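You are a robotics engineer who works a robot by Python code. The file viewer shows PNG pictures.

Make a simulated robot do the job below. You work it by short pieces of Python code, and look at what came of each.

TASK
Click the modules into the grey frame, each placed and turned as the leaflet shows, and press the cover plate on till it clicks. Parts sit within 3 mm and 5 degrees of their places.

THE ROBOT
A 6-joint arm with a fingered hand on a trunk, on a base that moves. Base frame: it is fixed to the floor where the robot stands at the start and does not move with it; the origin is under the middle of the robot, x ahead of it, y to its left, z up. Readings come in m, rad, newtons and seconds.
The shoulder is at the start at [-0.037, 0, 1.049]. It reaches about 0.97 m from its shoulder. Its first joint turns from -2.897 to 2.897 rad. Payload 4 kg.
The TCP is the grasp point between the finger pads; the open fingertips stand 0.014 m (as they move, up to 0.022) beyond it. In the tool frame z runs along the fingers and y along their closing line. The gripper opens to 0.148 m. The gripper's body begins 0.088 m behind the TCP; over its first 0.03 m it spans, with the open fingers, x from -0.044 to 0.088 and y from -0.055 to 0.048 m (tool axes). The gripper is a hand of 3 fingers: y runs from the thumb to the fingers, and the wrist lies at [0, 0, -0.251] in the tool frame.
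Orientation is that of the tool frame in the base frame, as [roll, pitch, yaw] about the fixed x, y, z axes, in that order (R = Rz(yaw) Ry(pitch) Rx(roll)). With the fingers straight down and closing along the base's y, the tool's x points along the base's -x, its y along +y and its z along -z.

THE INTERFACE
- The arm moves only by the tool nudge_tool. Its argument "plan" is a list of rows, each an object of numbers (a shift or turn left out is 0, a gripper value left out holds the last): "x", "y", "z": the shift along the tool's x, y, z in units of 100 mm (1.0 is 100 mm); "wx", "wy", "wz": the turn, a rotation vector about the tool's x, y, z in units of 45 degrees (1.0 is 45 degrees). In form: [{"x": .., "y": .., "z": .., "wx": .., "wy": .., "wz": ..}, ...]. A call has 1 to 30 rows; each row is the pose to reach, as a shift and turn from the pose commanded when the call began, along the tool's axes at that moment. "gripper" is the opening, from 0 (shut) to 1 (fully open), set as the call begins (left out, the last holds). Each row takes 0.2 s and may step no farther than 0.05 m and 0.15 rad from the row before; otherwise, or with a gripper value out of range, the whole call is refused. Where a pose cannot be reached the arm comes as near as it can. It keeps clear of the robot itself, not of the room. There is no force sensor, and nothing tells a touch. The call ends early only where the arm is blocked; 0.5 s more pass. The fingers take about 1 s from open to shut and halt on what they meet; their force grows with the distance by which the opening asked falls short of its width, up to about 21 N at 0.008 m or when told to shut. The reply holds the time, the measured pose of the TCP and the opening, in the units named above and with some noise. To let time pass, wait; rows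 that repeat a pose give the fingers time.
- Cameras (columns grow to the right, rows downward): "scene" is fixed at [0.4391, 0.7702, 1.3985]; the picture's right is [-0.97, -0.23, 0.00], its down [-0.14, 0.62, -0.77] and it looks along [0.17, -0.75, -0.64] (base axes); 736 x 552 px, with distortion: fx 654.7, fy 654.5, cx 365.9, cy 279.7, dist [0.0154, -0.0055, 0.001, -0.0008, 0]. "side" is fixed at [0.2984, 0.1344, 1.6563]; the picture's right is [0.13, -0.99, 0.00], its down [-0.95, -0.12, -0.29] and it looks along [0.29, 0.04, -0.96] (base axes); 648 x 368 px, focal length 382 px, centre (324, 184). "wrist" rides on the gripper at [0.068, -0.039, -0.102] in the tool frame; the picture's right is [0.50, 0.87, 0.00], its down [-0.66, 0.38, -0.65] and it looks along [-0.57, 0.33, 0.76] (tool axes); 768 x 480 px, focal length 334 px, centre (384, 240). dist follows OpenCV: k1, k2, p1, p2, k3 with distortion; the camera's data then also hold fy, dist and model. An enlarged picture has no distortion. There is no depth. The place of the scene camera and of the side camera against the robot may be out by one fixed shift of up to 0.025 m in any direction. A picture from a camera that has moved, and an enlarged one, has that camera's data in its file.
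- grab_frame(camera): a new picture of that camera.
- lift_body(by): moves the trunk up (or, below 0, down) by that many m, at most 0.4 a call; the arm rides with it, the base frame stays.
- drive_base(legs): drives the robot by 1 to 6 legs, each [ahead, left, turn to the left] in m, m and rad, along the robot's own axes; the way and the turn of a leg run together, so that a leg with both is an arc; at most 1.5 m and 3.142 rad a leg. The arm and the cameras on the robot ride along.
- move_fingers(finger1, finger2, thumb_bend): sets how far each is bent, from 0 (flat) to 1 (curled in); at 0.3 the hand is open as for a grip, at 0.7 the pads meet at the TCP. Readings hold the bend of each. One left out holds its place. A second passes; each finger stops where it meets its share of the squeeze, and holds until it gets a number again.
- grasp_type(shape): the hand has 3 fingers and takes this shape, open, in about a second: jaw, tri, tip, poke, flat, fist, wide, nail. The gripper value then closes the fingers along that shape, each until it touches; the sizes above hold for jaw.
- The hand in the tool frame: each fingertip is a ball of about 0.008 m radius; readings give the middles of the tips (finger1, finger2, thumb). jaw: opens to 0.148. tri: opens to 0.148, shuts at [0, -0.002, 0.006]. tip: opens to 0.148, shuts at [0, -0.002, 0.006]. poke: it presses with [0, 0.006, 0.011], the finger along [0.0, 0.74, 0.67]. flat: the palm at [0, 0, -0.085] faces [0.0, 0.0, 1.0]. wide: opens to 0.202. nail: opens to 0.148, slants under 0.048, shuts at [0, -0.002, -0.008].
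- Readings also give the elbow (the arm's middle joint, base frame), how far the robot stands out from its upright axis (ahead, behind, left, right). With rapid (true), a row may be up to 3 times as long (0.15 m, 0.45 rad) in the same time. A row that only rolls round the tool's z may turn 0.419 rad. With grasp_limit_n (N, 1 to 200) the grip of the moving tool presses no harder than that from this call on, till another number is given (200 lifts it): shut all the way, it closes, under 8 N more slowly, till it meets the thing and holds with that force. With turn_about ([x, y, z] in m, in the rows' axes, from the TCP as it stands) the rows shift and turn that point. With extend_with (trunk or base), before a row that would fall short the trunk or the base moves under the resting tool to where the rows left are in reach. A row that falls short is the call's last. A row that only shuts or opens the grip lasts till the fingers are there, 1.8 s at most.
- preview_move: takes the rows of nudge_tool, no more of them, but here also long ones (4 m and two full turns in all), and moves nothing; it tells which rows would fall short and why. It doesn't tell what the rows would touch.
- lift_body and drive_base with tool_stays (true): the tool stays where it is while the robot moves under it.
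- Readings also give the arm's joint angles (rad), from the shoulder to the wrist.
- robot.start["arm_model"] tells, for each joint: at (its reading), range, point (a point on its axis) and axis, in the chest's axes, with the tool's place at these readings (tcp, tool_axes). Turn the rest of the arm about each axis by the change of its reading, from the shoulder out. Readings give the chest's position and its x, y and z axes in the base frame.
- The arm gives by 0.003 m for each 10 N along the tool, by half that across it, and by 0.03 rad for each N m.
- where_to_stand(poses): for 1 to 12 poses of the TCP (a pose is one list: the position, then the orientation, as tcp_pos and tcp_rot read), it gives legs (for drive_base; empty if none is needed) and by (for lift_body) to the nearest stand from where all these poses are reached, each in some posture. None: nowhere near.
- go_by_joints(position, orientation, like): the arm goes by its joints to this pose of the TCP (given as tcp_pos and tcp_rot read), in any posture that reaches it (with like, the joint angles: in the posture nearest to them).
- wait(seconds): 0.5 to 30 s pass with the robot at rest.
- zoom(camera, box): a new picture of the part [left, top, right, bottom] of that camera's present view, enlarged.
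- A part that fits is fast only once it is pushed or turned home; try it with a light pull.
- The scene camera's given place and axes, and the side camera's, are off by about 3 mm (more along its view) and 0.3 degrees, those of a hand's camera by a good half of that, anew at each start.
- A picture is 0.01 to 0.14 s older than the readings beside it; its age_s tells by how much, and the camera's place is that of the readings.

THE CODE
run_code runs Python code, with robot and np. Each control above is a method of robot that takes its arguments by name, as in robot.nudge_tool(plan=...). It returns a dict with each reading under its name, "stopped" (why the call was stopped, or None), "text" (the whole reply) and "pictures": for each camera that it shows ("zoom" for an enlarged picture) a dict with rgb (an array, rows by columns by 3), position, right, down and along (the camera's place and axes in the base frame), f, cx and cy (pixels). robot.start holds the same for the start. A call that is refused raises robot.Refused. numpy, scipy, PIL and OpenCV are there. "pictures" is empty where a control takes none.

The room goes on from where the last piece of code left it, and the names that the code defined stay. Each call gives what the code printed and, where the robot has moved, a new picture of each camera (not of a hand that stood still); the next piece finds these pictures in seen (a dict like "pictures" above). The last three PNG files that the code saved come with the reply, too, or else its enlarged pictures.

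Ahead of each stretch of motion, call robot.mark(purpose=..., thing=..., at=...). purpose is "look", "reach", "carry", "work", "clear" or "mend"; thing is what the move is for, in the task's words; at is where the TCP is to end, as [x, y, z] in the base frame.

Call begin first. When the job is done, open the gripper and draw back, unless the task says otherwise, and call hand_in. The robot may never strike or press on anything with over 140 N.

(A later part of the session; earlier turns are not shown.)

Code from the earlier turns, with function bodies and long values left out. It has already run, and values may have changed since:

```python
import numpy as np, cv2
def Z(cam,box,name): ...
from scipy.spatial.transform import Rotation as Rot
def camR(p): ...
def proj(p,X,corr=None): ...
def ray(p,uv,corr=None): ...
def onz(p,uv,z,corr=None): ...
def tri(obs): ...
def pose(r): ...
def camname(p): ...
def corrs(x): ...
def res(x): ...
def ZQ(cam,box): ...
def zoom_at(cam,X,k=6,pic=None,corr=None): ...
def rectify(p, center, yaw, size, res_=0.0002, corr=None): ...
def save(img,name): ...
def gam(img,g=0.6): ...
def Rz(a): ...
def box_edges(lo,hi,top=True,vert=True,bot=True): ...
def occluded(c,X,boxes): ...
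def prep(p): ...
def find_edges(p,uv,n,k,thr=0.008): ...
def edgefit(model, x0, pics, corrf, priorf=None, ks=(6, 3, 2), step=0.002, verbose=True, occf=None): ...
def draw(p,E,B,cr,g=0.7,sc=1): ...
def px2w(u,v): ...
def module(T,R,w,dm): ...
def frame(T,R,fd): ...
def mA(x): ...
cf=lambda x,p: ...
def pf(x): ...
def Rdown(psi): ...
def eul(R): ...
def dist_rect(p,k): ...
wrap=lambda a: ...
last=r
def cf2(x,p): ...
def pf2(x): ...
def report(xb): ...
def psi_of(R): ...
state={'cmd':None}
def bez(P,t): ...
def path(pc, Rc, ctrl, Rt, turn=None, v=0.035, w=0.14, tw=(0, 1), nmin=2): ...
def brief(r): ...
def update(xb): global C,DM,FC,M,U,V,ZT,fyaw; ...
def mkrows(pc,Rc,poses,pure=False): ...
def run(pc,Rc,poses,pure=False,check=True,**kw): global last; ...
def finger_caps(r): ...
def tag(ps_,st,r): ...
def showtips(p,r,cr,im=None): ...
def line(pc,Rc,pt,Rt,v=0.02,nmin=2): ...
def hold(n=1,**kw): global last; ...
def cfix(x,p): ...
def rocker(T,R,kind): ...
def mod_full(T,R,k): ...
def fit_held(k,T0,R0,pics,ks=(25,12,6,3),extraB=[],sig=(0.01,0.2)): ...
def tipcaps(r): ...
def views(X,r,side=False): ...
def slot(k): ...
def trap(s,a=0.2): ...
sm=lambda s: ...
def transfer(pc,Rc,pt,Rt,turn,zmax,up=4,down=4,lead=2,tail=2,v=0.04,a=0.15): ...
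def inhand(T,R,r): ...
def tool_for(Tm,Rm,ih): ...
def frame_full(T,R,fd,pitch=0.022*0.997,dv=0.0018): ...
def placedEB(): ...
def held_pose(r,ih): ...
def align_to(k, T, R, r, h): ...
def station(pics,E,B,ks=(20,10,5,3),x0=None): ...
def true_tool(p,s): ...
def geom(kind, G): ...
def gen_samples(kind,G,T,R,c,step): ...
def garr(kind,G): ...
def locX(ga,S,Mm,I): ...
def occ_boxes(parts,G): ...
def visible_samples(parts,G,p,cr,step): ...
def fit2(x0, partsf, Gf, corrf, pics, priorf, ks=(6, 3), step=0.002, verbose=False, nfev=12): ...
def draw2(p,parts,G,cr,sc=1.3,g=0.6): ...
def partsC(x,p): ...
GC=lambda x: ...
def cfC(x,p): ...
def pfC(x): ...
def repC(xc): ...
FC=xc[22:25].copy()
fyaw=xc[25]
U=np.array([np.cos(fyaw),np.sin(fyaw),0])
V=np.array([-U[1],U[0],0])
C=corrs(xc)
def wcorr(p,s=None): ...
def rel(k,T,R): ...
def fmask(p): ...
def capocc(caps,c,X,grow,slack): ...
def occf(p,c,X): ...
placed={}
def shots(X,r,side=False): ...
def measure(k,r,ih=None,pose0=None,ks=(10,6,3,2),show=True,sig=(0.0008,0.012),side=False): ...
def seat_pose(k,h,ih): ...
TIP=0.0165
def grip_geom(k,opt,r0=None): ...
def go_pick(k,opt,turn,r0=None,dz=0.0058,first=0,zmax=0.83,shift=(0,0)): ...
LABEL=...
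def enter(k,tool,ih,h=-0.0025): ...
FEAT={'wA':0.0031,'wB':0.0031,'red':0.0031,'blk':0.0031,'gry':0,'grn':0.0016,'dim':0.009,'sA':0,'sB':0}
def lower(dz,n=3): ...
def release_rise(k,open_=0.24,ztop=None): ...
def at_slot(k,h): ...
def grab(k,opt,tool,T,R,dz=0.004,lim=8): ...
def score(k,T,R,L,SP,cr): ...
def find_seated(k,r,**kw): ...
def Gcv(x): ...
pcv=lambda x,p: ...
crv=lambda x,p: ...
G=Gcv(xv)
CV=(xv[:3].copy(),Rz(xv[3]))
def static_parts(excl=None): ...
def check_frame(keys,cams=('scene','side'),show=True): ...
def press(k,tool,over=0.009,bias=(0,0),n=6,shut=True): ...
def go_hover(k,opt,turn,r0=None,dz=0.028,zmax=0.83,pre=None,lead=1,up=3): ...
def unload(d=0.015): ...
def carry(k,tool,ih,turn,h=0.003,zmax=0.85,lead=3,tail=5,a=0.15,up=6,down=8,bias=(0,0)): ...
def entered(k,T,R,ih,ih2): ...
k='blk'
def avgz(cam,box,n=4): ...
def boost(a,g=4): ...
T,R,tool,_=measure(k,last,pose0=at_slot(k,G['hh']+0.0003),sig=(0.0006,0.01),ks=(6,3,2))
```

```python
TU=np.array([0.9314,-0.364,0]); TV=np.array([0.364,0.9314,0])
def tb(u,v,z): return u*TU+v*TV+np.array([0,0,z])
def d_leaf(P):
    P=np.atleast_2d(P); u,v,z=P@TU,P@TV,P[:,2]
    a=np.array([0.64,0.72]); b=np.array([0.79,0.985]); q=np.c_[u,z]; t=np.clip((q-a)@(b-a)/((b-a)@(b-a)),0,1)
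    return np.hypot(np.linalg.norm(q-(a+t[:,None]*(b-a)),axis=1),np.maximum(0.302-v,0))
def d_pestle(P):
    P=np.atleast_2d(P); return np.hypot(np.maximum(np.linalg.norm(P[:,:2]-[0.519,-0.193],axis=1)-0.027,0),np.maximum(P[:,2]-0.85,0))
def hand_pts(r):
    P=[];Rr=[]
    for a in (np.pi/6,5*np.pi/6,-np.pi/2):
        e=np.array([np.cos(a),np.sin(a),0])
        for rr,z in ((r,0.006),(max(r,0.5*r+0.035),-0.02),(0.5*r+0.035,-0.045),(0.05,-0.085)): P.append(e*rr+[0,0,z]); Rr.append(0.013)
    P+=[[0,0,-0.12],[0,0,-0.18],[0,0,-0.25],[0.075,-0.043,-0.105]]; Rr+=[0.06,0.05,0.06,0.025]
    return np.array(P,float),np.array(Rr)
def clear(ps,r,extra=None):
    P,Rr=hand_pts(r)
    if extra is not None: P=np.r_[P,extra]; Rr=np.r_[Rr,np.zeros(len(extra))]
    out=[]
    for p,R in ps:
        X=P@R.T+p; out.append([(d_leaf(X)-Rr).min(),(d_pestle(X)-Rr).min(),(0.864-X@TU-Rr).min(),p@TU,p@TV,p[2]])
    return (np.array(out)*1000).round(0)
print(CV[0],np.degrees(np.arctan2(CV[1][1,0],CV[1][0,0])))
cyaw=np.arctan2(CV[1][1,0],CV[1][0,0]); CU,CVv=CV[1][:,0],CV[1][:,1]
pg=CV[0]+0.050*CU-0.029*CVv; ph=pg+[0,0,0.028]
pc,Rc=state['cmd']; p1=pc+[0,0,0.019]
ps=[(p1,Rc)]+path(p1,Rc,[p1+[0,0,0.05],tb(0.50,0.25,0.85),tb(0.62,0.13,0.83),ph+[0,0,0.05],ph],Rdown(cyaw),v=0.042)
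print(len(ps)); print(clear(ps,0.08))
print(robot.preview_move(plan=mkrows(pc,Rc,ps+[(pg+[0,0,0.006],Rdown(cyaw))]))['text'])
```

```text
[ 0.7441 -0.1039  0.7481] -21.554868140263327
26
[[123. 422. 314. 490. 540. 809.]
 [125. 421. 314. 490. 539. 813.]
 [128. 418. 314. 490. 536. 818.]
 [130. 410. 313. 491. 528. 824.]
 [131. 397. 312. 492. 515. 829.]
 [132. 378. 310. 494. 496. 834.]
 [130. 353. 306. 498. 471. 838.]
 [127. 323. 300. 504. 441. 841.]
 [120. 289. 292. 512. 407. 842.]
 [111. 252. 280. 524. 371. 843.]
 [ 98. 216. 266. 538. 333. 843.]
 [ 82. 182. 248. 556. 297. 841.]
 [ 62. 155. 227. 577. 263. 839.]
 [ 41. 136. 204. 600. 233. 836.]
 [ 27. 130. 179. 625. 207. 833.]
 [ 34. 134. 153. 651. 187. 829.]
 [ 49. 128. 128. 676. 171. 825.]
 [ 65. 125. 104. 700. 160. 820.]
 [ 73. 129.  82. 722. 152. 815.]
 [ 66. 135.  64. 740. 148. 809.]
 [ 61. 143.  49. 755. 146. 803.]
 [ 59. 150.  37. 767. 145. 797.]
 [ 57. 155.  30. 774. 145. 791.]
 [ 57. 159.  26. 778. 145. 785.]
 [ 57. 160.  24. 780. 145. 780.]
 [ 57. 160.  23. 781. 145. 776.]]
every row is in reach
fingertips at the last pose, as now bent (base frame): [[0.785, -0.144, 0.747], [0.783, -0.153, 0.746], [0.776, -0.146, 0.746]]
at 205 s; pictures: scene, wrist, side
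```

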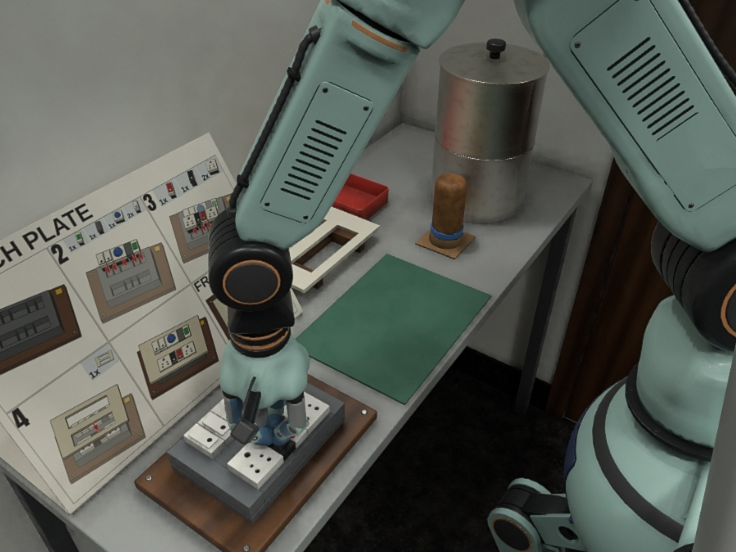

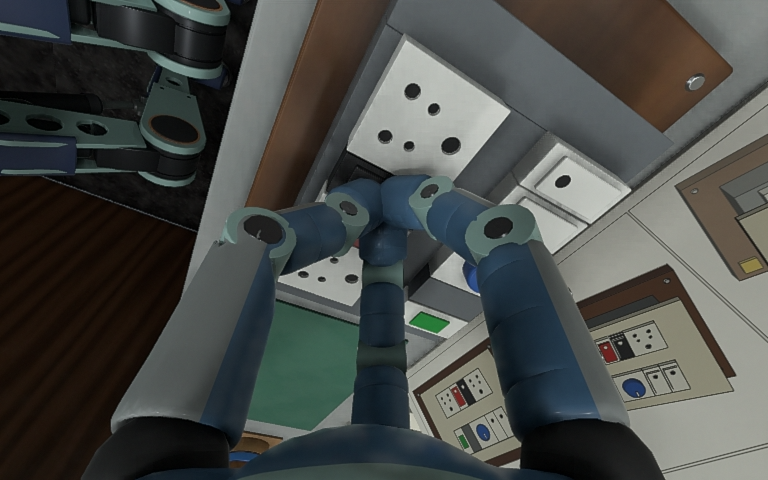

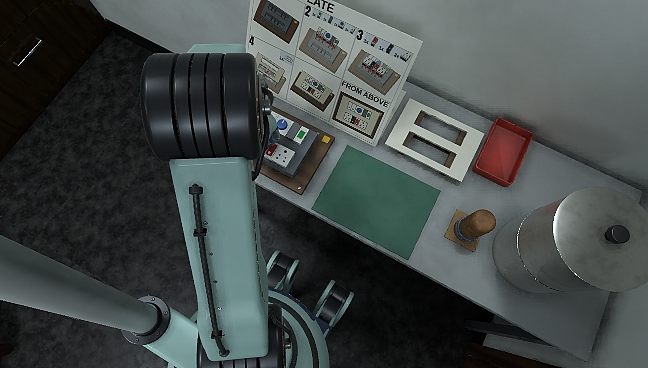

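```python
LABEL['cover']='cover plate'
unload(0.023)
pc,Rc=state['cmd']
ps=path(pc,Rc,[pc+[0,0,0.04],tb(0.49,0.20,0.85),tb(0.60,0.125,0.83),ph+[0,0,0.045],ph],Rdown(cyaw),v=0.045)
c=clear(ps,0.08); print(len(ps),c[:,:3].min(0))
assert c[:,0].min()>30
robot.mark(purpose='reach',thing='cover plate',at=[float(v) for v in pg+[0,0,0.006]])
run(pc,Rc,ps,gripper=0.97,grasp_limit_n=200)
x=check_frame(list(placed.keys()))
```

```text
1 rows t 205.9 stopped None tcp [0.6519 0.3272 0.8122] psi -21.70 zaxis [-0.0004 -0.0106] w 0.0 
 tips [[0.0062, 0.0041, 0.0053], [-0.004, 0.0046, 0.0076], [0.0004, -0.0044, 0.0064]] bend [0.71, 0.7, 0.7] q [-0.595, 0.417, 0.0, 2.056, -0.215, 0.534, 0.78]
 err mm [-0.9341  2.4868 -1.1856] rot deg [-0.2303 -0.1505  0.0488]
23 [ 42. 113.  23.]
23 rows t 210.9 stopped None tcp [ 0.7803 -0.1491  0.7751] psi -21.59 zaxis [0.0052 0.0033] w 0.1429 
 tips [[0.0692, 0.0394, 0.0056], [-0.0687, 0.0405, 0.0056], [0.0002, -0.0784, 0.0057]] bend [0.32, 0.31, 0.32] q [0.239, 0.976, 0.0, 0.949, 0.056, 1.038, -0.258]
 err mm [ 0.3091  0.1246 -0.9594] rot deg [ 0.1907 -0.2968 -0.0345]
wA [-0.16 -0.07  0.1 ] [-0.34  0.5  -0.61]
gry [-1.12  0.5   2.26] [-3.16  0.41 -0.39]
dim [ 0.18 -0.01  0.19] [-0.3   0.5  -0.08]
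grn [ 0.33 -0.3   0.42] [ 1.16  0.39 -0.33]
wB [-0.17  0.02  0.2 ] [-0.84  0.55  0.1 ]
sA [-0.08  0.08  0.41] [-0.2  -0.84 -0.09]
red [-0.25  0.06  0.34] [ 0.02  0.47 -0.16]
sB [-0.09 -0.04  0.59] [-0.05 -0.6  -0.43]
blk [-0.27  0.54  1.23] [-0.27  0.81 -0.84]
at 211 s; pictures: scene, wrist, side, c.png
```

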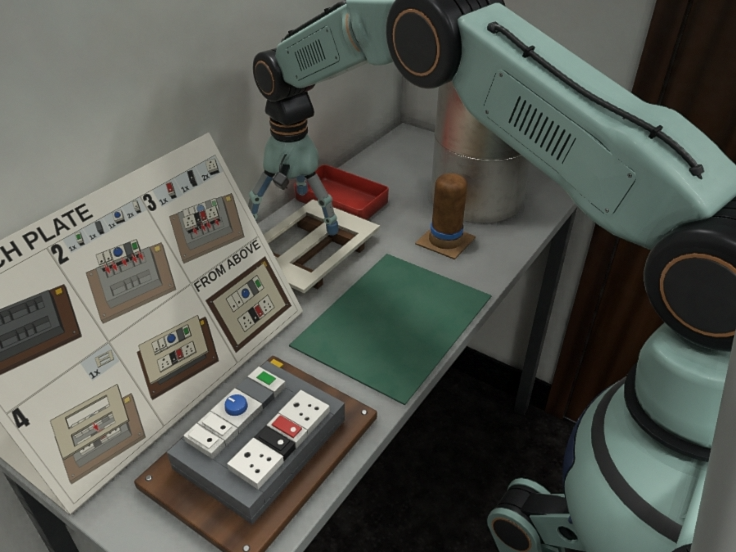

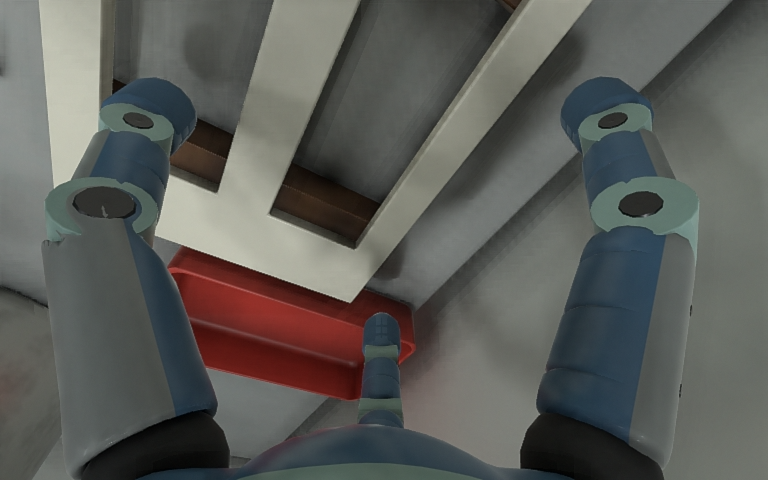

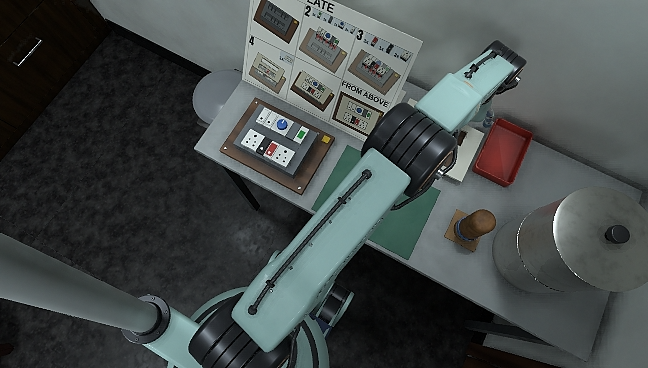

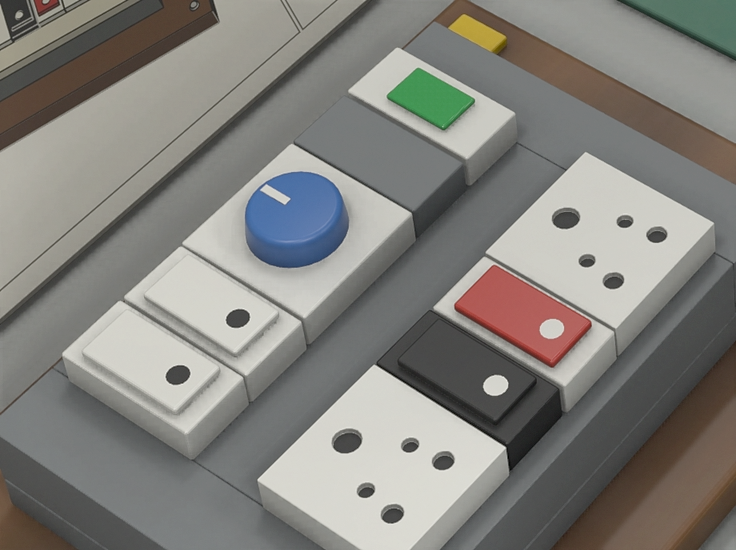

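```python
pa=zoom_at('scene',slot('blk')-0.012*U+[0,0,0.008],10); pb=zoom_at('scene',slot('gry')-0.008*U+[0,0,0.008],10)
save(np.concatenate([gam(pa['rgb'],0.55),gam(pb['rgb'],0.55)],1),'a')
p=zoom_at('side',FC,5); top=rectify(p,FC+[0,0,0.012],fyaw,(0.22,0.17),0.0004)
q=ZQ('side',[326,85,400,140])
im=cv2.resize(q['rgb'],None,fx=top.shape[0]/q['rgb'].shape[0],fy=top.shape[0]/q['rgb'].shape[0])
save(gam(np.concatenate([top,im],1),0.7),'b')
q=ZQ('scene',[185,245,305,355]); save(gam(q['rgb'],0.7),'c')
```

```text
at 211 s; pictures: a.png, b.png, c.png
```

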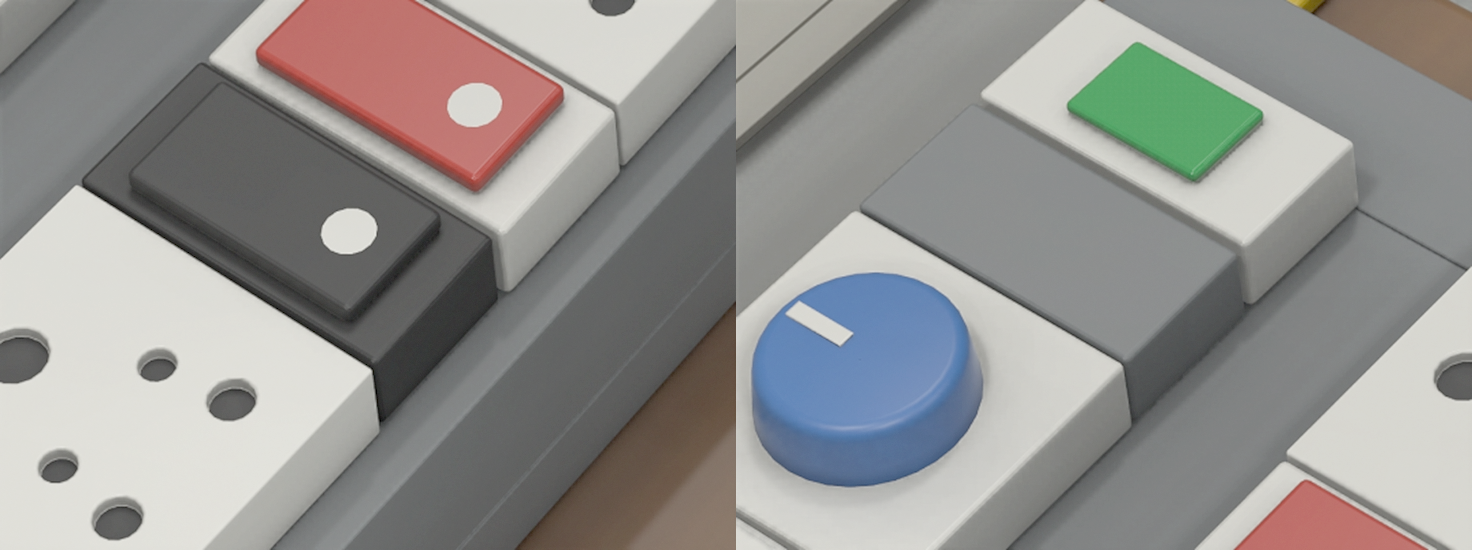

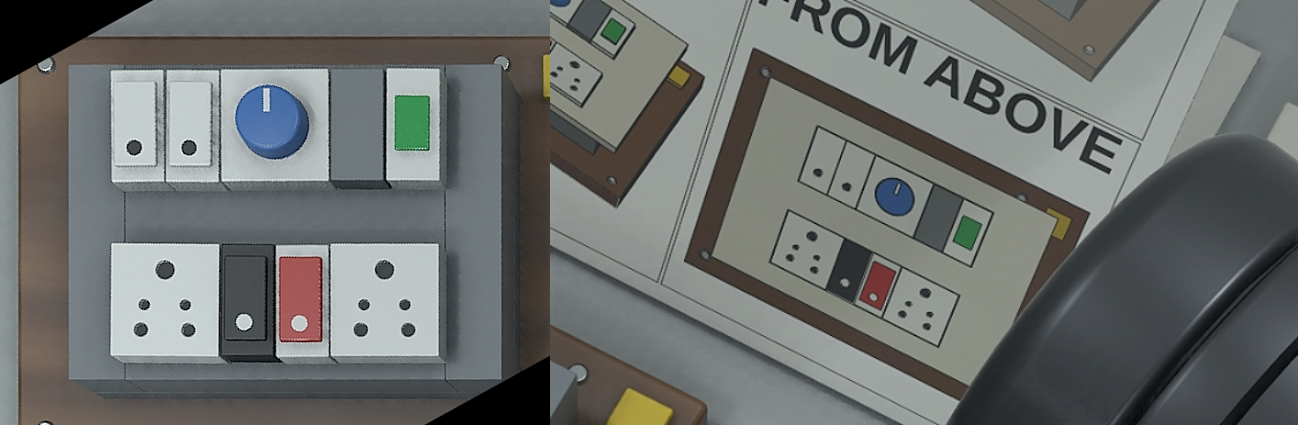

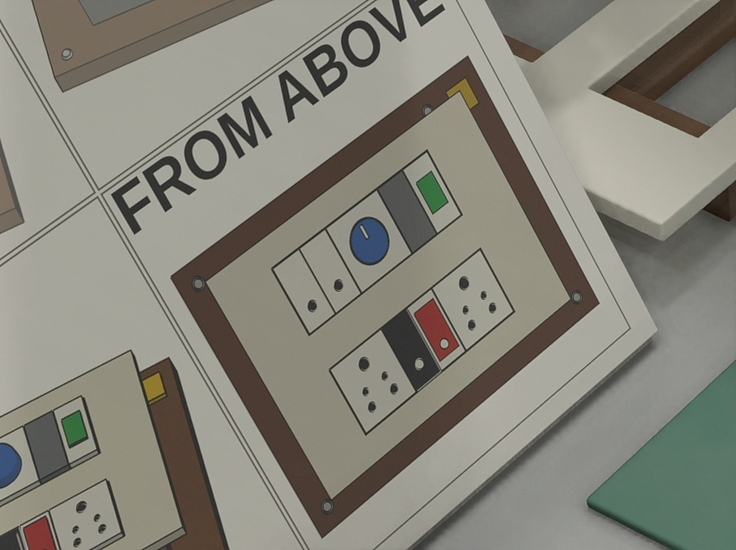

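```python
def shots_c(T,R,r,side=False,scene_pts=None):
    L=[dict(robot.grab_frame(camera='wrist')['pictures']['wrist']),ZQ('wrist',[0,0,400,250]),ZQ('wrist',[300,0,700,250]),ZQ('wrist',[130,130,530,380])]
    L.append(zoom_at('scene',T,3.6))
    for q in (scene_pts or [(-0.04,0.06),(-0.04,-0.06),(0.04,0.06),(0.04,-0.06)]): L.append(zoom_at('scene',T+R@[q[0],q[1],0],6))
    if side: L.append(zoom_at('side',T,4.5))
    for p in L: p['caps']=tipcaps(r)
    return L
def measure_c(r,ih=None,pose0=None,ks=(10,6,3,2),sig=(0.001,0.008),side=False,show=True,scene_pts=None,sgw=(0.001,0.002)):
    T0,R0=held_pose(r,ih) if ih is not None else pose0
    L=shots_c(T0,R0,r,side,scene_pts); SP=static_parts('cover'); sg0=np.r_[[sgw[0]]*3,[sgw[1]]*3]
    pf_=lambda x,p:SP+[('cover',T0+x[:3],Rot.from_rotvec(x[3:6]).as_matrix()@R0)]
    cr=lambda x,p: wcorr(p,x[6:12]) if camname(p)=='wrist' else C[camname(p)]+np.r_[x[12:15],0,0,0]
    sg=np.r_[[sig[0]]*3,[sig[1]]*3,sg0,[0.0001]*3]
    x,sd=fit2(np.zeros(15),pf_,lambda x:G,cr,L,lambda x:x/sg,ks=ks,step=0.002)
    _,T,R=pf_(x,None)[-1]; tool=true_tool(L[0],x[6:12]); ih2=(tool[1].T@(T-tool[0]),tool[1].T@R)
    print('true tcp',tool[0],'zaxis',tool[1][:2,2],'inhand',ih2[0]*1000,np.degrees(Rot.from_matrix(Rdown(0)@ih2[1]).as_rotvec()),'dev',x[:3]*1000,np.degrees(x[3:6]),'sd',sd[:3]*1000,np.degrees(sd[3:6]))
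    print('cover rel frame',Rz(fyaw).T@(T-FC)*1000,'rpy',Rot.from_matrix(Rz(fyaw).T@R).as_euler('xyz',degrees=True))
    if show:
        save(draw2(L[0],pf_(x,None),G,cr(x,L[0])),'a'); save(draw2(L[4],pf_(x,None),G,cr(x,L[4])),'b')
    state['L']=L; state['fit']=(pf_(x,None),[cr(x,p) for p in L])
    return T,R,tool,ih2
T,R,tool,ih=measure_c(last,pose0=CV,sig=(0.0005,0.003))
P,Rt_=tool; th=P+Rt_@np.array(last['fingertips'][2])
save(gam(zoom_at('scene',th+[0,0,0.01],9)['rgb'],0.7),'c')
```

```text
true tcp [ 0.7816 -0.1478  0.7744] zaxis [0.0076 0.0044] inhand [ 27.0492 -51.1992  26.2032] [-0.375   0.354   0.0267] dev [-0.0007  0.1292  0.076 ] [0.0314 0.0326 0.0281] sd [0.1251 0.2509 0.2011] [0.0182 0.0171 0.0168]
cover rel frame [ 205.6822 -355.497   -20.3866] rpy [ 0.0172  0.0418 -0.143 ]
at 211 s; pictures: a.png, b.png, c.png
```

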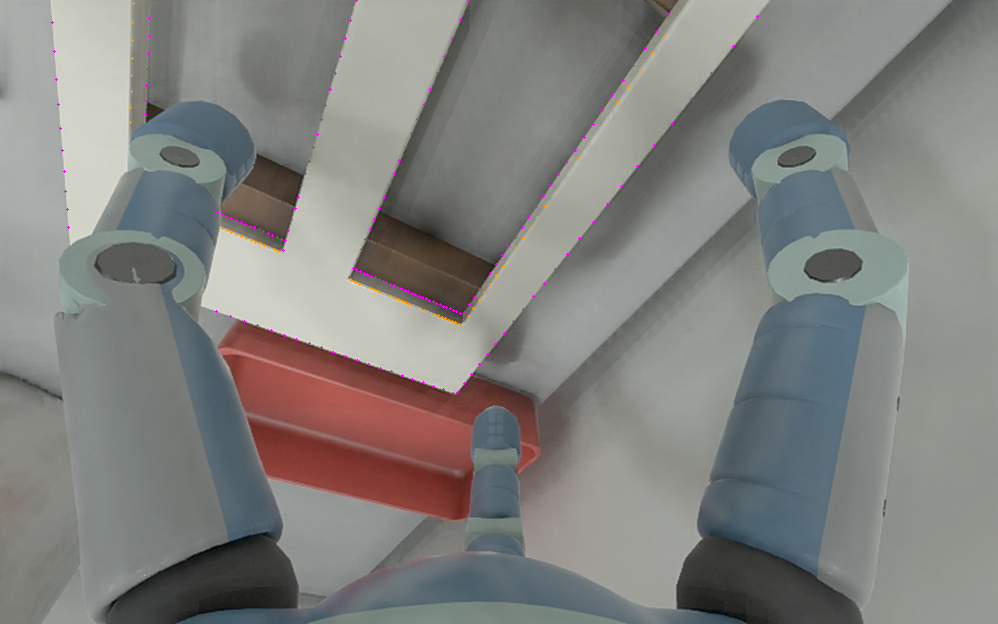

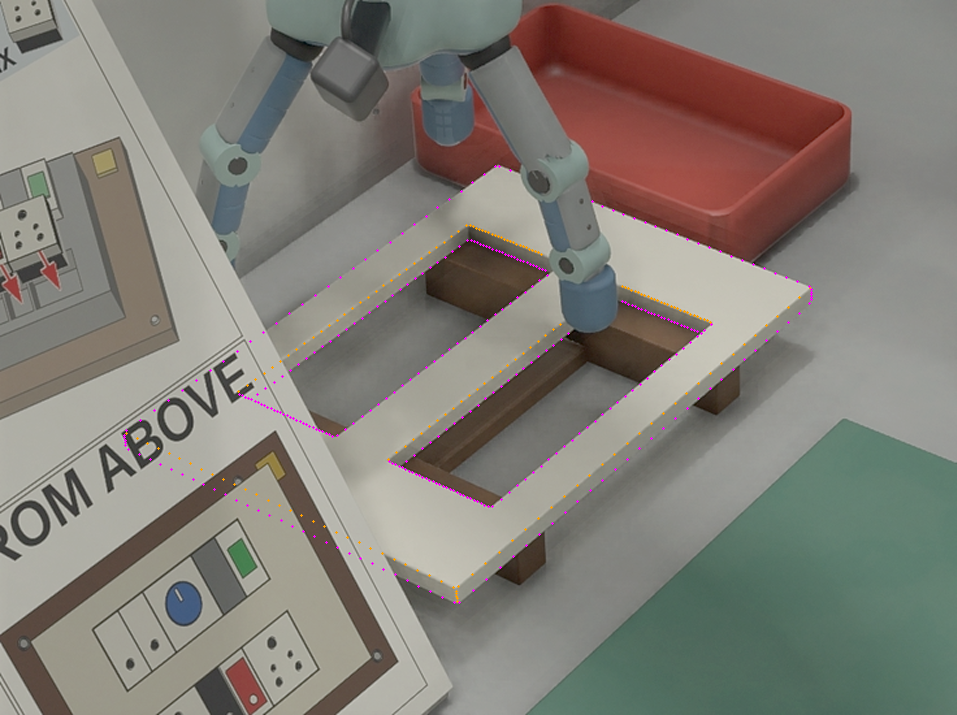

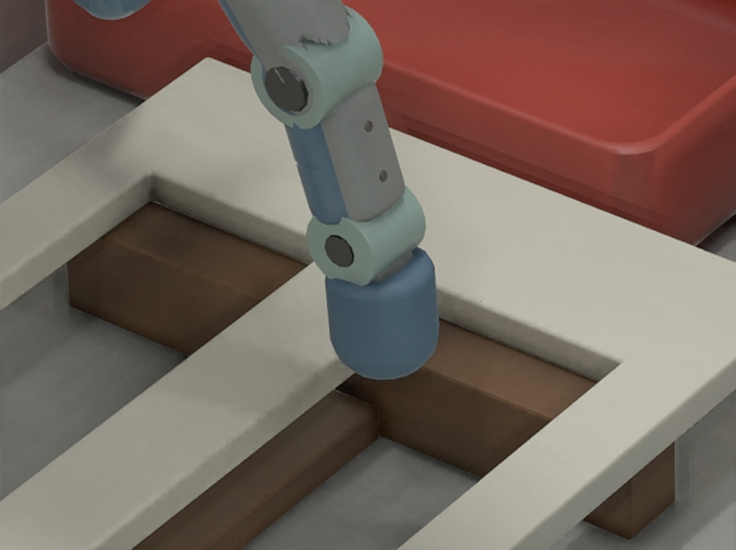

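```python
CV=(T,R); cyaw=np.arctan2(R[1,0],R[0,0]); CU,CVv=R[:,0],R[:,1]
pt=T+0.0495*CU-0.029*CVv+[0,0,0.0048]; Rt=Rdown(cyaw); pc=tool[0]
ps=[(np.r_[pc[:2]+a*(pt[:2]-pc[:2]),pc[2]+b*(pt[2]-pc[2])],Rt) for a,b in ((0.8,0.2),(1,0.55),(1,0.85),(1,1))]
run(*tool,ps)
T,R,tool,ih=measure_c(last,pose0=CV,sig=(0.0002,0.001),sgw=(0.002,0.004))
```

```text
4 rows t 212.1 stopped None tcp [ 0.7772 -0.1489  0.7523] psi -21.19 zaxis [-0.0043  0.0017] w 0.1429 
 tips [[0.0692, 0.0394, 0.0056], [-0.0687, 0.0405, 0.0056], [0.0002, -0.0784, 0.0057]] bend [0.32, 0.31, 0.32] q [0.237, 1.012, 0.0, 0.942, 0.049, 1.016, -0.264]
 err mm [-2.3474 -0.0057 -0.5906] rot deg [0.0958 0.2451 0.339 ]
true tcp [ 0.7792 -0.1482  0.7525] zaxis [-0.0007  0.0053] inhand [ 28.94   -48.7209   4.5581] [-0.2125 -0.1076 -0.5045] dev [-0.038   0.0865  0.0715] [ 0.0348 -0.0149  0.0369] sd [0.0987 0.1507 0.1285] [0.0141 0.0157 0.0164]
cover rel frame [ 205.6153 -355.4304  -20.3151] rpy [ 0.0551  0.0408 -0.1062]
at 212 s; pictures: scene, wrist, side, a.png, b.png
```

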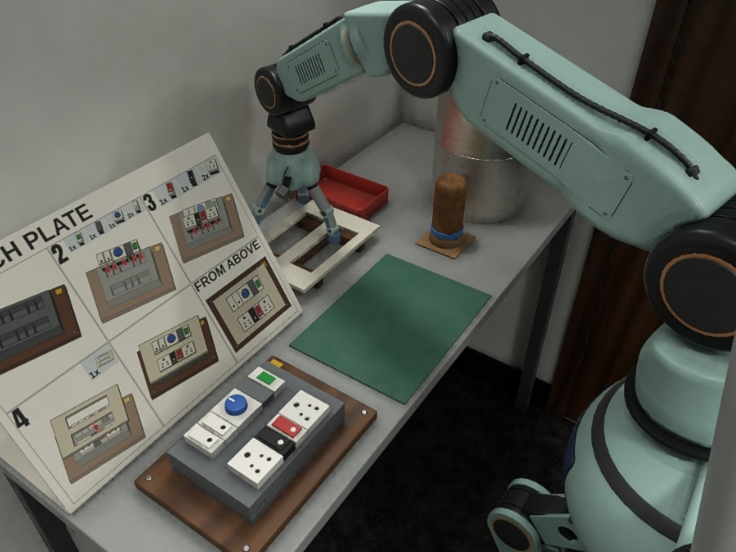

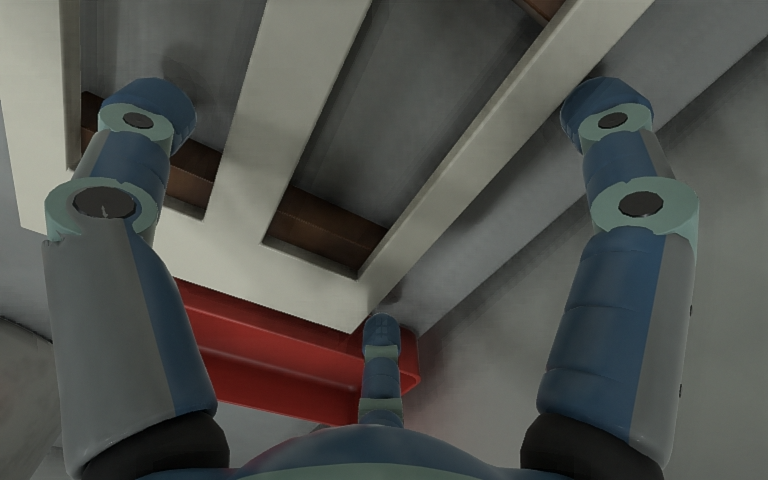

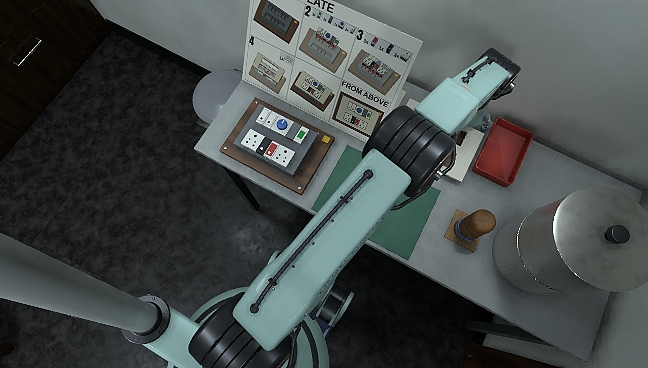

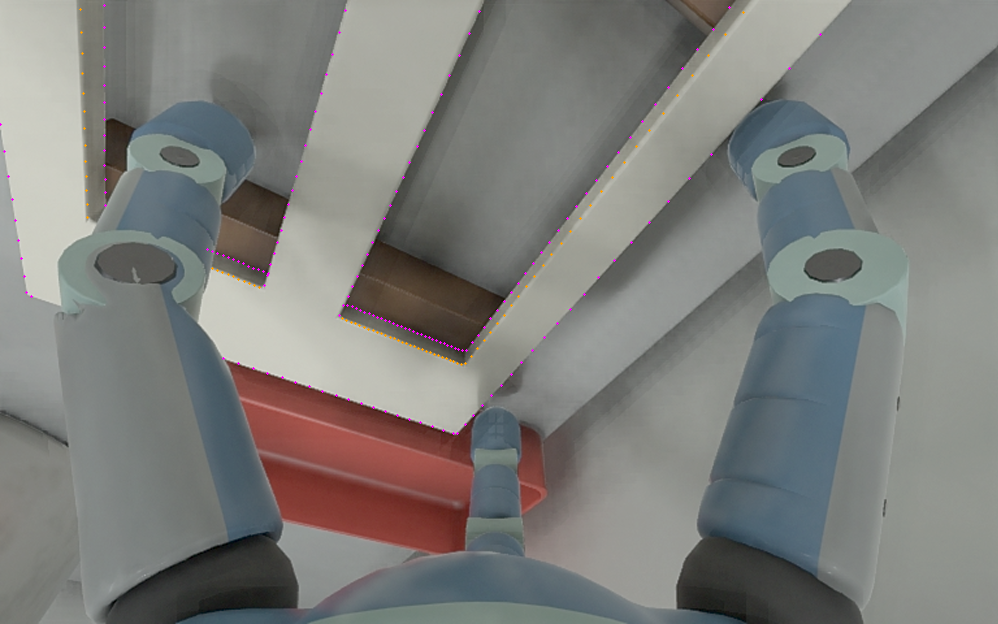

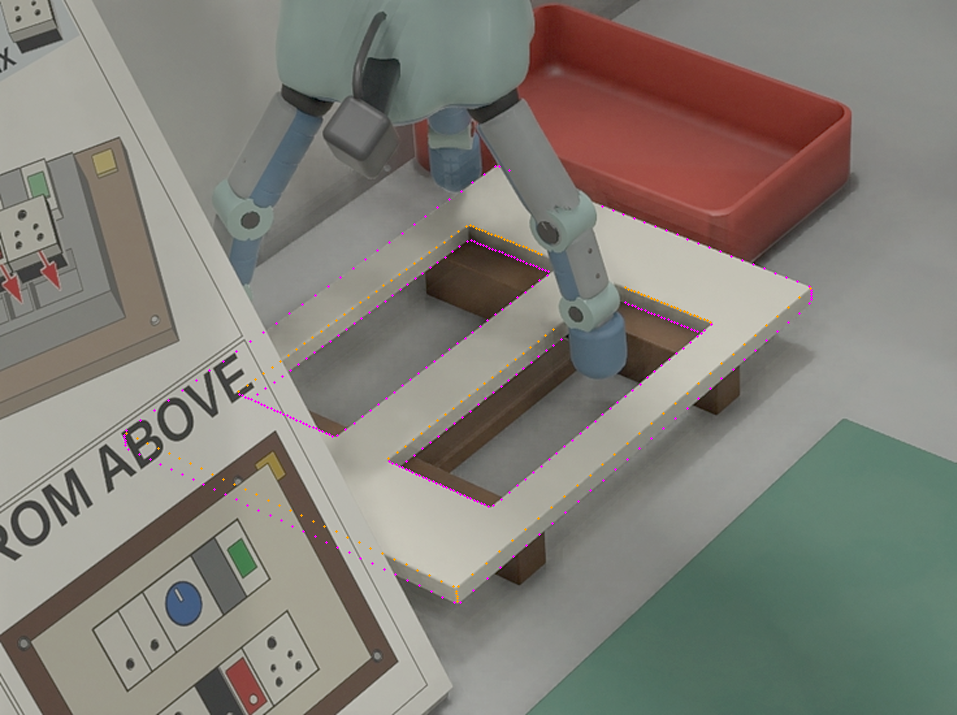

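```python
hold(gripper=0.0,grasp_limit_n=14)
T,R,tool,ih=measure_c(last,pose0=CV,sig=(0.002,0.01),ks=(16,10,6,3,2))
th=tool[0]+tool[1]@np.array(last['fingertips'][2])
save(gam(zoom_at('scene',th+[0,0,0.01],9)['rgb'],0.7),'c')
```

```text
t 213.8 stopped None tcp [ 0.7772 -0.1489  0.7524] psi -21.19 zaxis [-0.0043  0.0017] w 0.1149 
 tips [[0.0527, 0.0318, 0.0061], [-0.0558, 0.0333, 0.006], [-0.0001, -0.0708, 0.0059]] bend [0.41, 0.39, 0.37] q [0.237, 1.012, 0.0, 0.942, 0.049, 1.016, -0.262]
true tcp [ 0.7794 -0.1484  0.7524] zaxis [-0.0008  0.0039] inhand [ 27.0315 -51.4778   4.6243] [-0.1869 -0.1023 -1.1975] dev [-3.1222 -0.9481 -0.1164] [-0.0224 -0.0115 -0.6974] sd [0.1441 0.3288 0.2585] [0.0226 0.0189 0.0183]
cover rel frame [ 203.1206 -357.5183  -20.503 ] rpy [ 0.0007  0.0228 -0.8404]
at 214 s; pictures: scene, wrist, side, a.png, b.png, c.png
```

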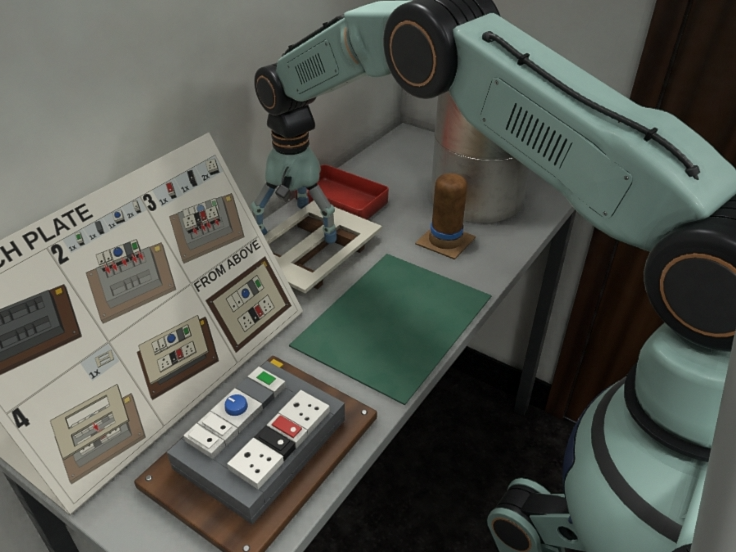

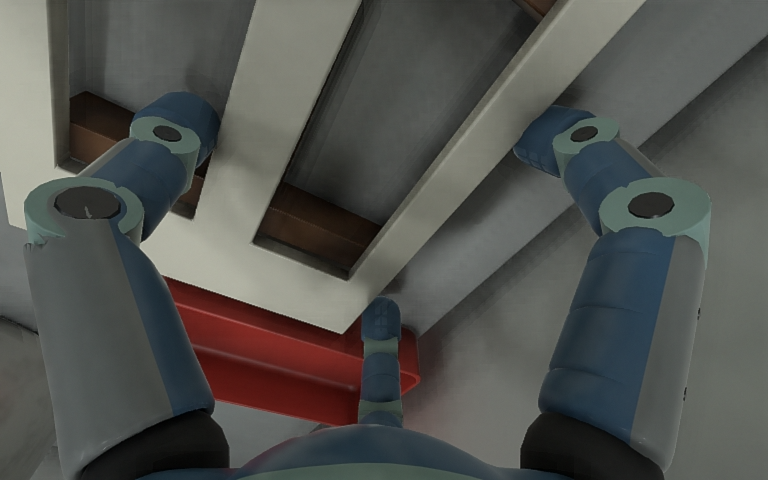

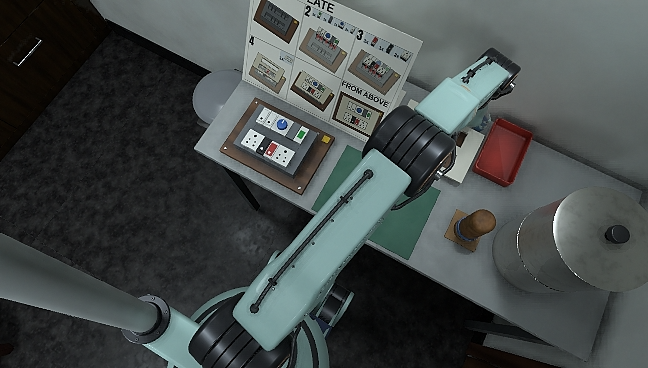

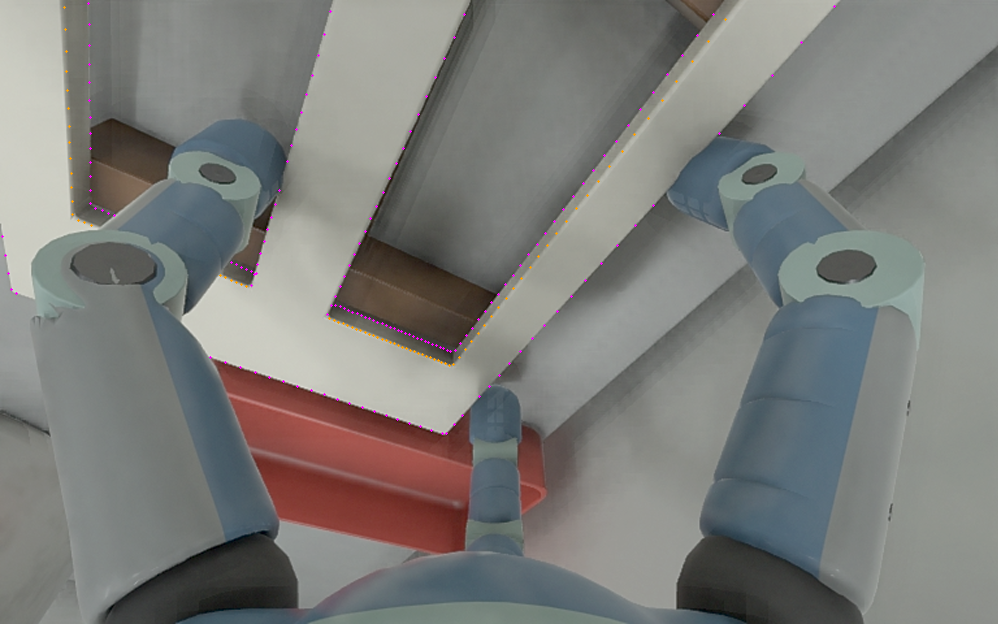

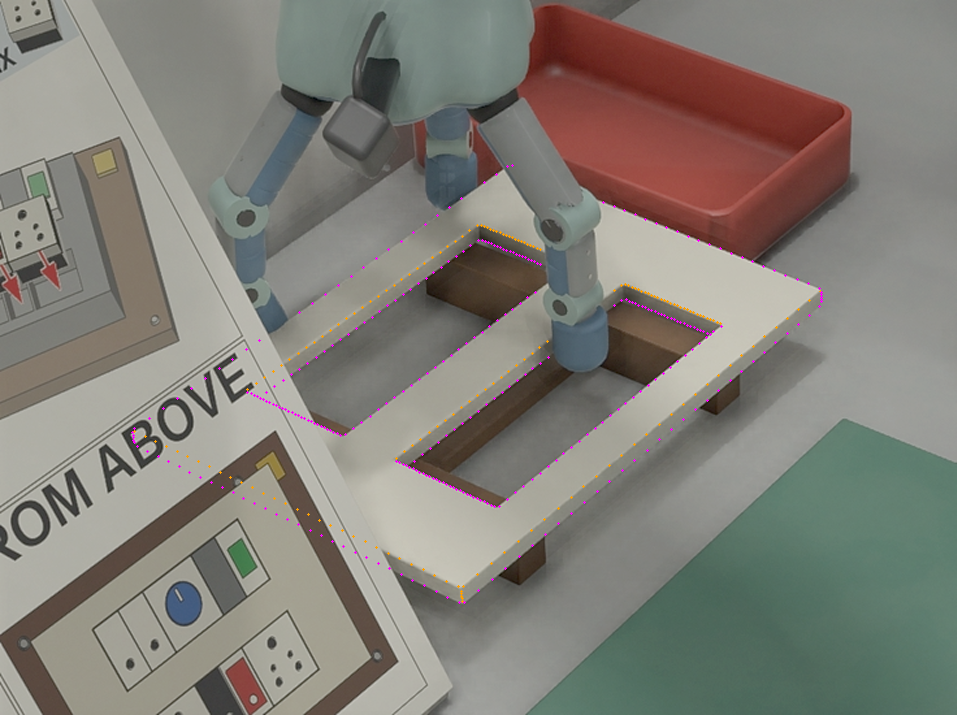

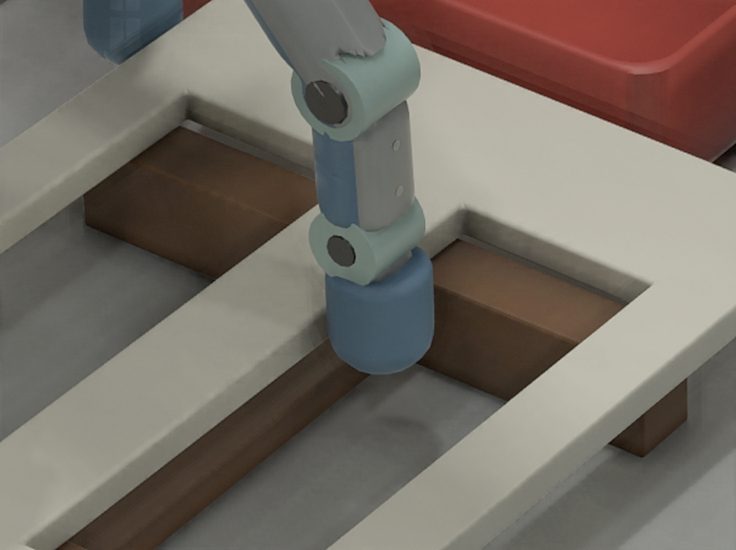

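```python
cover_static=False
pt,Rt=tool_for(FC+[0,0,0.03],Rz(fyaw),ih)
robot.mark(purpose='carry',thing='cover plate',at=[float(v) for v in tool_for(FC+[0,0,0.021],Rz(fyaw),ih)[0]])
pc,Rc=tool
run(pc,Rc,[(pc+[0,0,z],Rc) for z in (0.003,0.009,0.016,0.022)])
T,R,tool,ih2=measure_c(last,ih,sig=(0.002,0.02),ks=(16,10,6,3,2))
```

```text
4 rows t 215.1 stopped None tcp [ 0.7782 -0.1489  0.775 ] psi -21.19 zaxis [-0.0036  0.0035] w 0.0937 
 tips [[0.0412, 0.0323, 0.006], [-0.0392, 0.0249, 0.0065], [0.0006, -0.0674, 0.0063]] bend [0.47, 0.49, 0.4] q [0.239, 0.976, 0.0, 0.948, 0.049, 1.049, -0.264]
 err mm [-1.1738 -0.4787  0.5566] rot deg [-0.0192  0.1575 -0.1605]
true tcp [ 0.7824 -0.1444  0.7711] zaxis [-0.0026  0.0039] inhand [ 26.0012 -54.499   -0.1215] [ 0.0367 -4.3382  4.4831] dev [0.9251 4.5358 0.8247] [-1.3221 -4.0837  5.8211] sd [0.1536 0.3702 0.284 ] [0.0322 0.0298 0.0279]
cover rel frame [ 201.4741 -353.6923    2.9689] rpy [ 0.0383 -4.1278  4.8188]
at 215 s; pictures: scene, wrist, side, a.png, b.png
```

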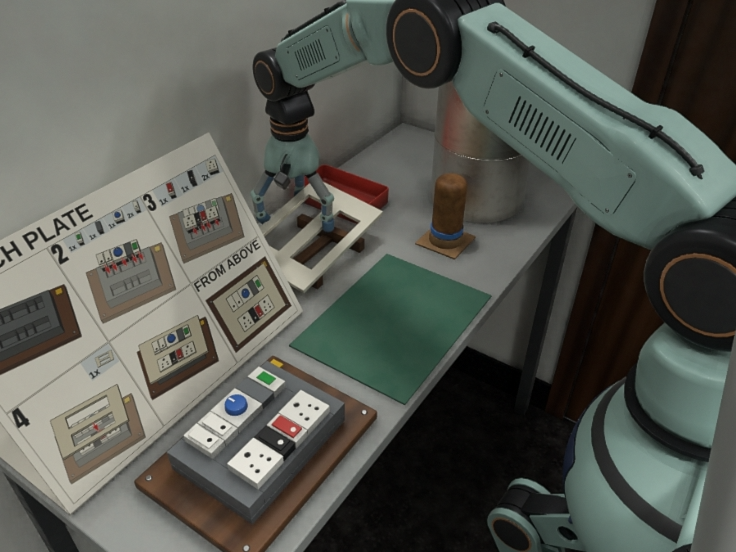

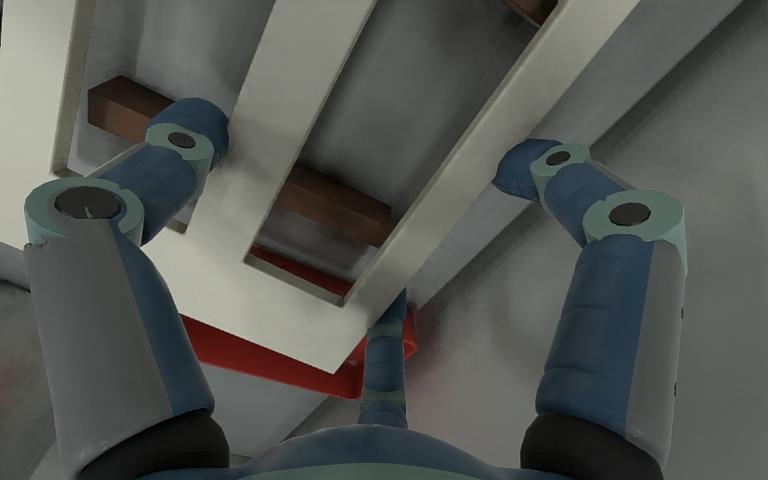

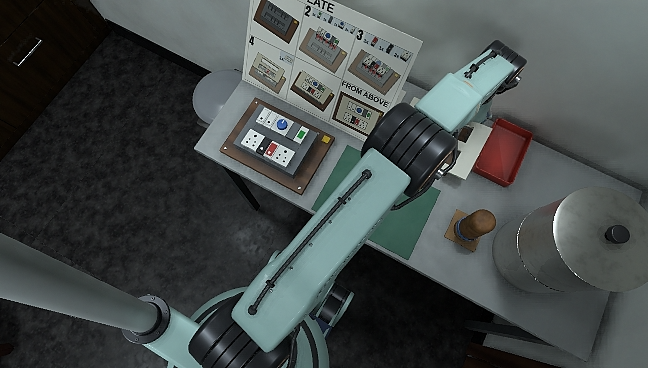

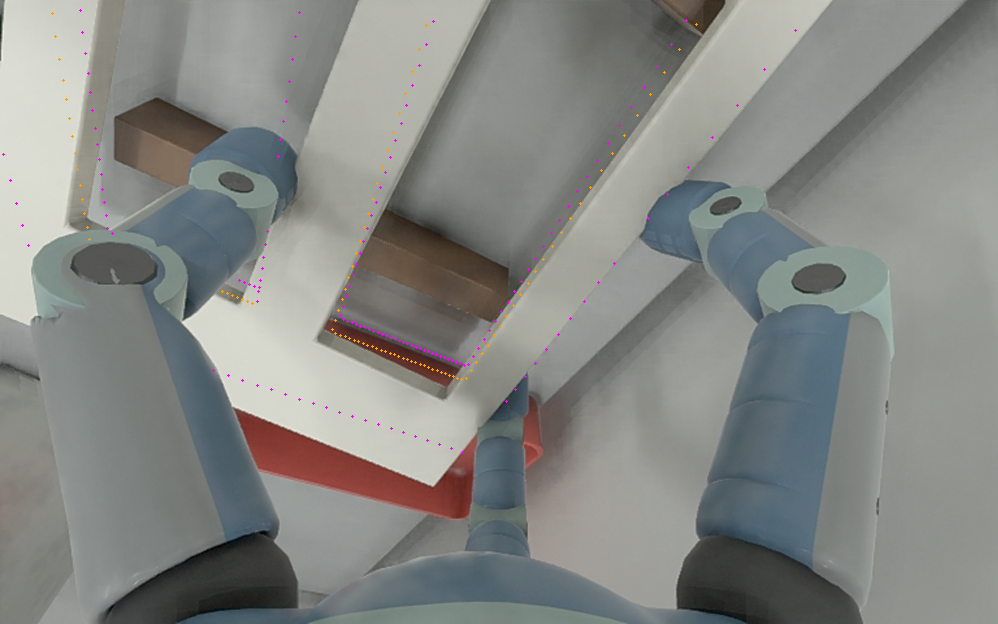

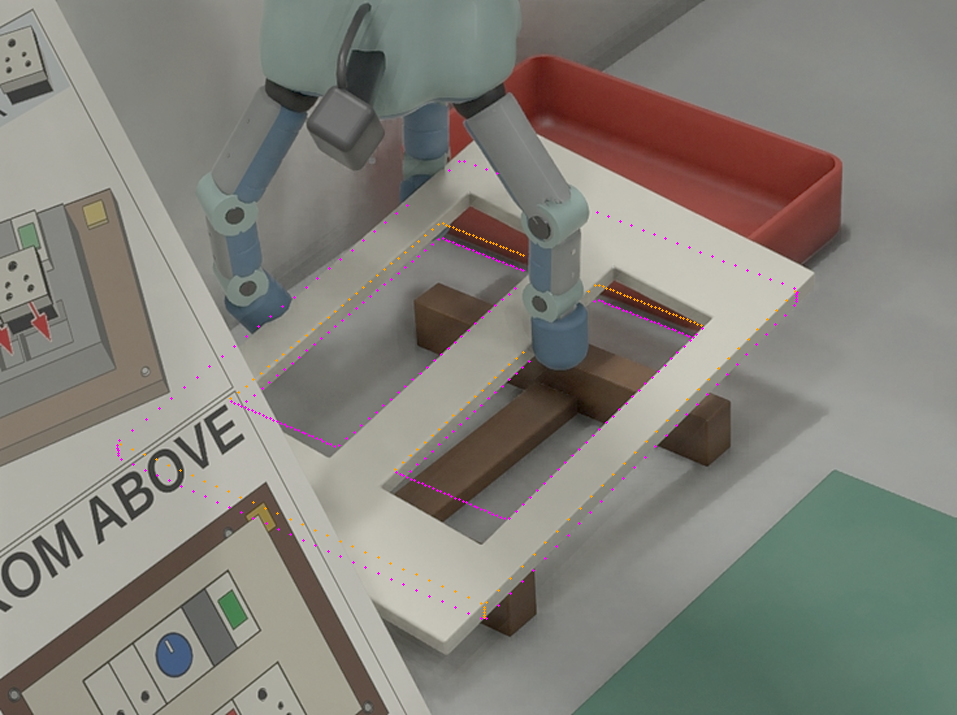

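```python
from scipy.optimize import least_squares
L=state['L']; a,b,w1,w0,rw=G['ca'],G['cb'],G['ro']+G['cpl']/2,G['ro']-G['cpl']/2,G['crw']
obsw=[((a,-b,0),(334,373)),((w0,-rw,0),(245,262)),((w1,-rw,0),(342,306)),((-w1,-rw,0),(53,172)),((-w0,-rw,0),(187,232))]
s=736/957
obss=[((-a,b,0),(443,643)),((-a,-b,0),(813,271)),((-w1,rw,0),(483,544)),((-w0,rw,0),(381,489)),((-w0,-rw,0),(616,267)),((-w1,-rw,0),(712,319)),((w0,rw,0),(329,456)),((w1,-rw,0),(471,194))]
def rs(x):
    Rm=Rot.from_rotvec(x[3:]).as_matrix()@R; Tm=T+x[:3]; o=[]
    for X,q in obsw: o+=list(proj(L[0],Tm+Rm@X,wcorr(L[0]))-q)
    for X,q in obss: o+=list(proj(L[4],Tm+Rm@X,C['scene'])-np.array(q)*s)
    return np.array(o)
so=least_squares(rs,np.zeros(6),loss='soft_l1'); print(so.fun.round(1))
T,R,tool,ih2=measure_c(last,pose0=(T+so.x[:3],Rot.from_rotvec(so.x[3:]).as_matrix()@R),sig=(0.002,0.02),ks=(8,5,3,2))
for c in ((a,b),(a,-b),(-a,b),(-a,-b),(-0.06,0.06),(0.06,0.06),(-0.06,-0.06)):
    X=T+R@[c[0],c[1],-G['ct']]; print(c,(X@TU).round(4),(X@TV).round(4),X[2].round(4))
print([R.T@(tool[0]+tool[1]@np.array(t)-T)*1000 for t in last['fingertips']])
save(gam(ZQ('wrist',[420,100,660,250])['rgb'],0.7),'c')
```

```text
[ 0.  -0.8 -1.4  0.2  0.8  1.5  0.1  3.1 -1.1  3.8  0.6 -0.3  2.1  2.4 -1.5  1.2 -1.4 -0.9 -1.8  1.   1.1 -0.1 -0.1  2.6 -1.1  0.8]
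true tcp [ 0.7796 -0.1487  0.7748] zaxis [-0.0008  0.0042] inhand [ 24.4388 -49.4155   7.7166] [-10.3911  -5.3353  -2.5087] dev [-0.0522 -0.126   0.4861] [-0.3397 -0.3473  0.1892] sd [0.131  0.2722 0.2124] [0.0278 0.0191 0.0175]
cover rel frame [ 205.5075 -360.2096   -1.2189] rpy [-10.0998  -5.3981  -1.7202]
(np.float64(0.07534318125691765), np.float64(0.10714865743990512)) 0.8113 0.2714 0.7489
(np.float64(0.07534318125691765), np.float64(-0.10714865743990512)) 0.8013 0.0606 0.7863
(np.float64(-0.07534318125691765), np.float64(0.10714865743990512)) 0.6613 0.276 0.7347
(np.float64(-0.07534318125691765), np.float64(-0.10714865743990512)) 0.6513 0.0652 0.7721
(-0.06, 0.06) 0.6744 0.2291 0.7444
(0.06, 0.06) 0.7938 0.2255 0.7557
(-0.06, -0.06) 0.6688 0.1111 0.7653
[array([80.8623, 20.4045, -2.498 ]), array([ 76.2716, -58.8962, -16.9719]), array([-16.9174, -24.6106,  -1.3618])]
at 215 s; pictures: a.png, b.png, c.png
```

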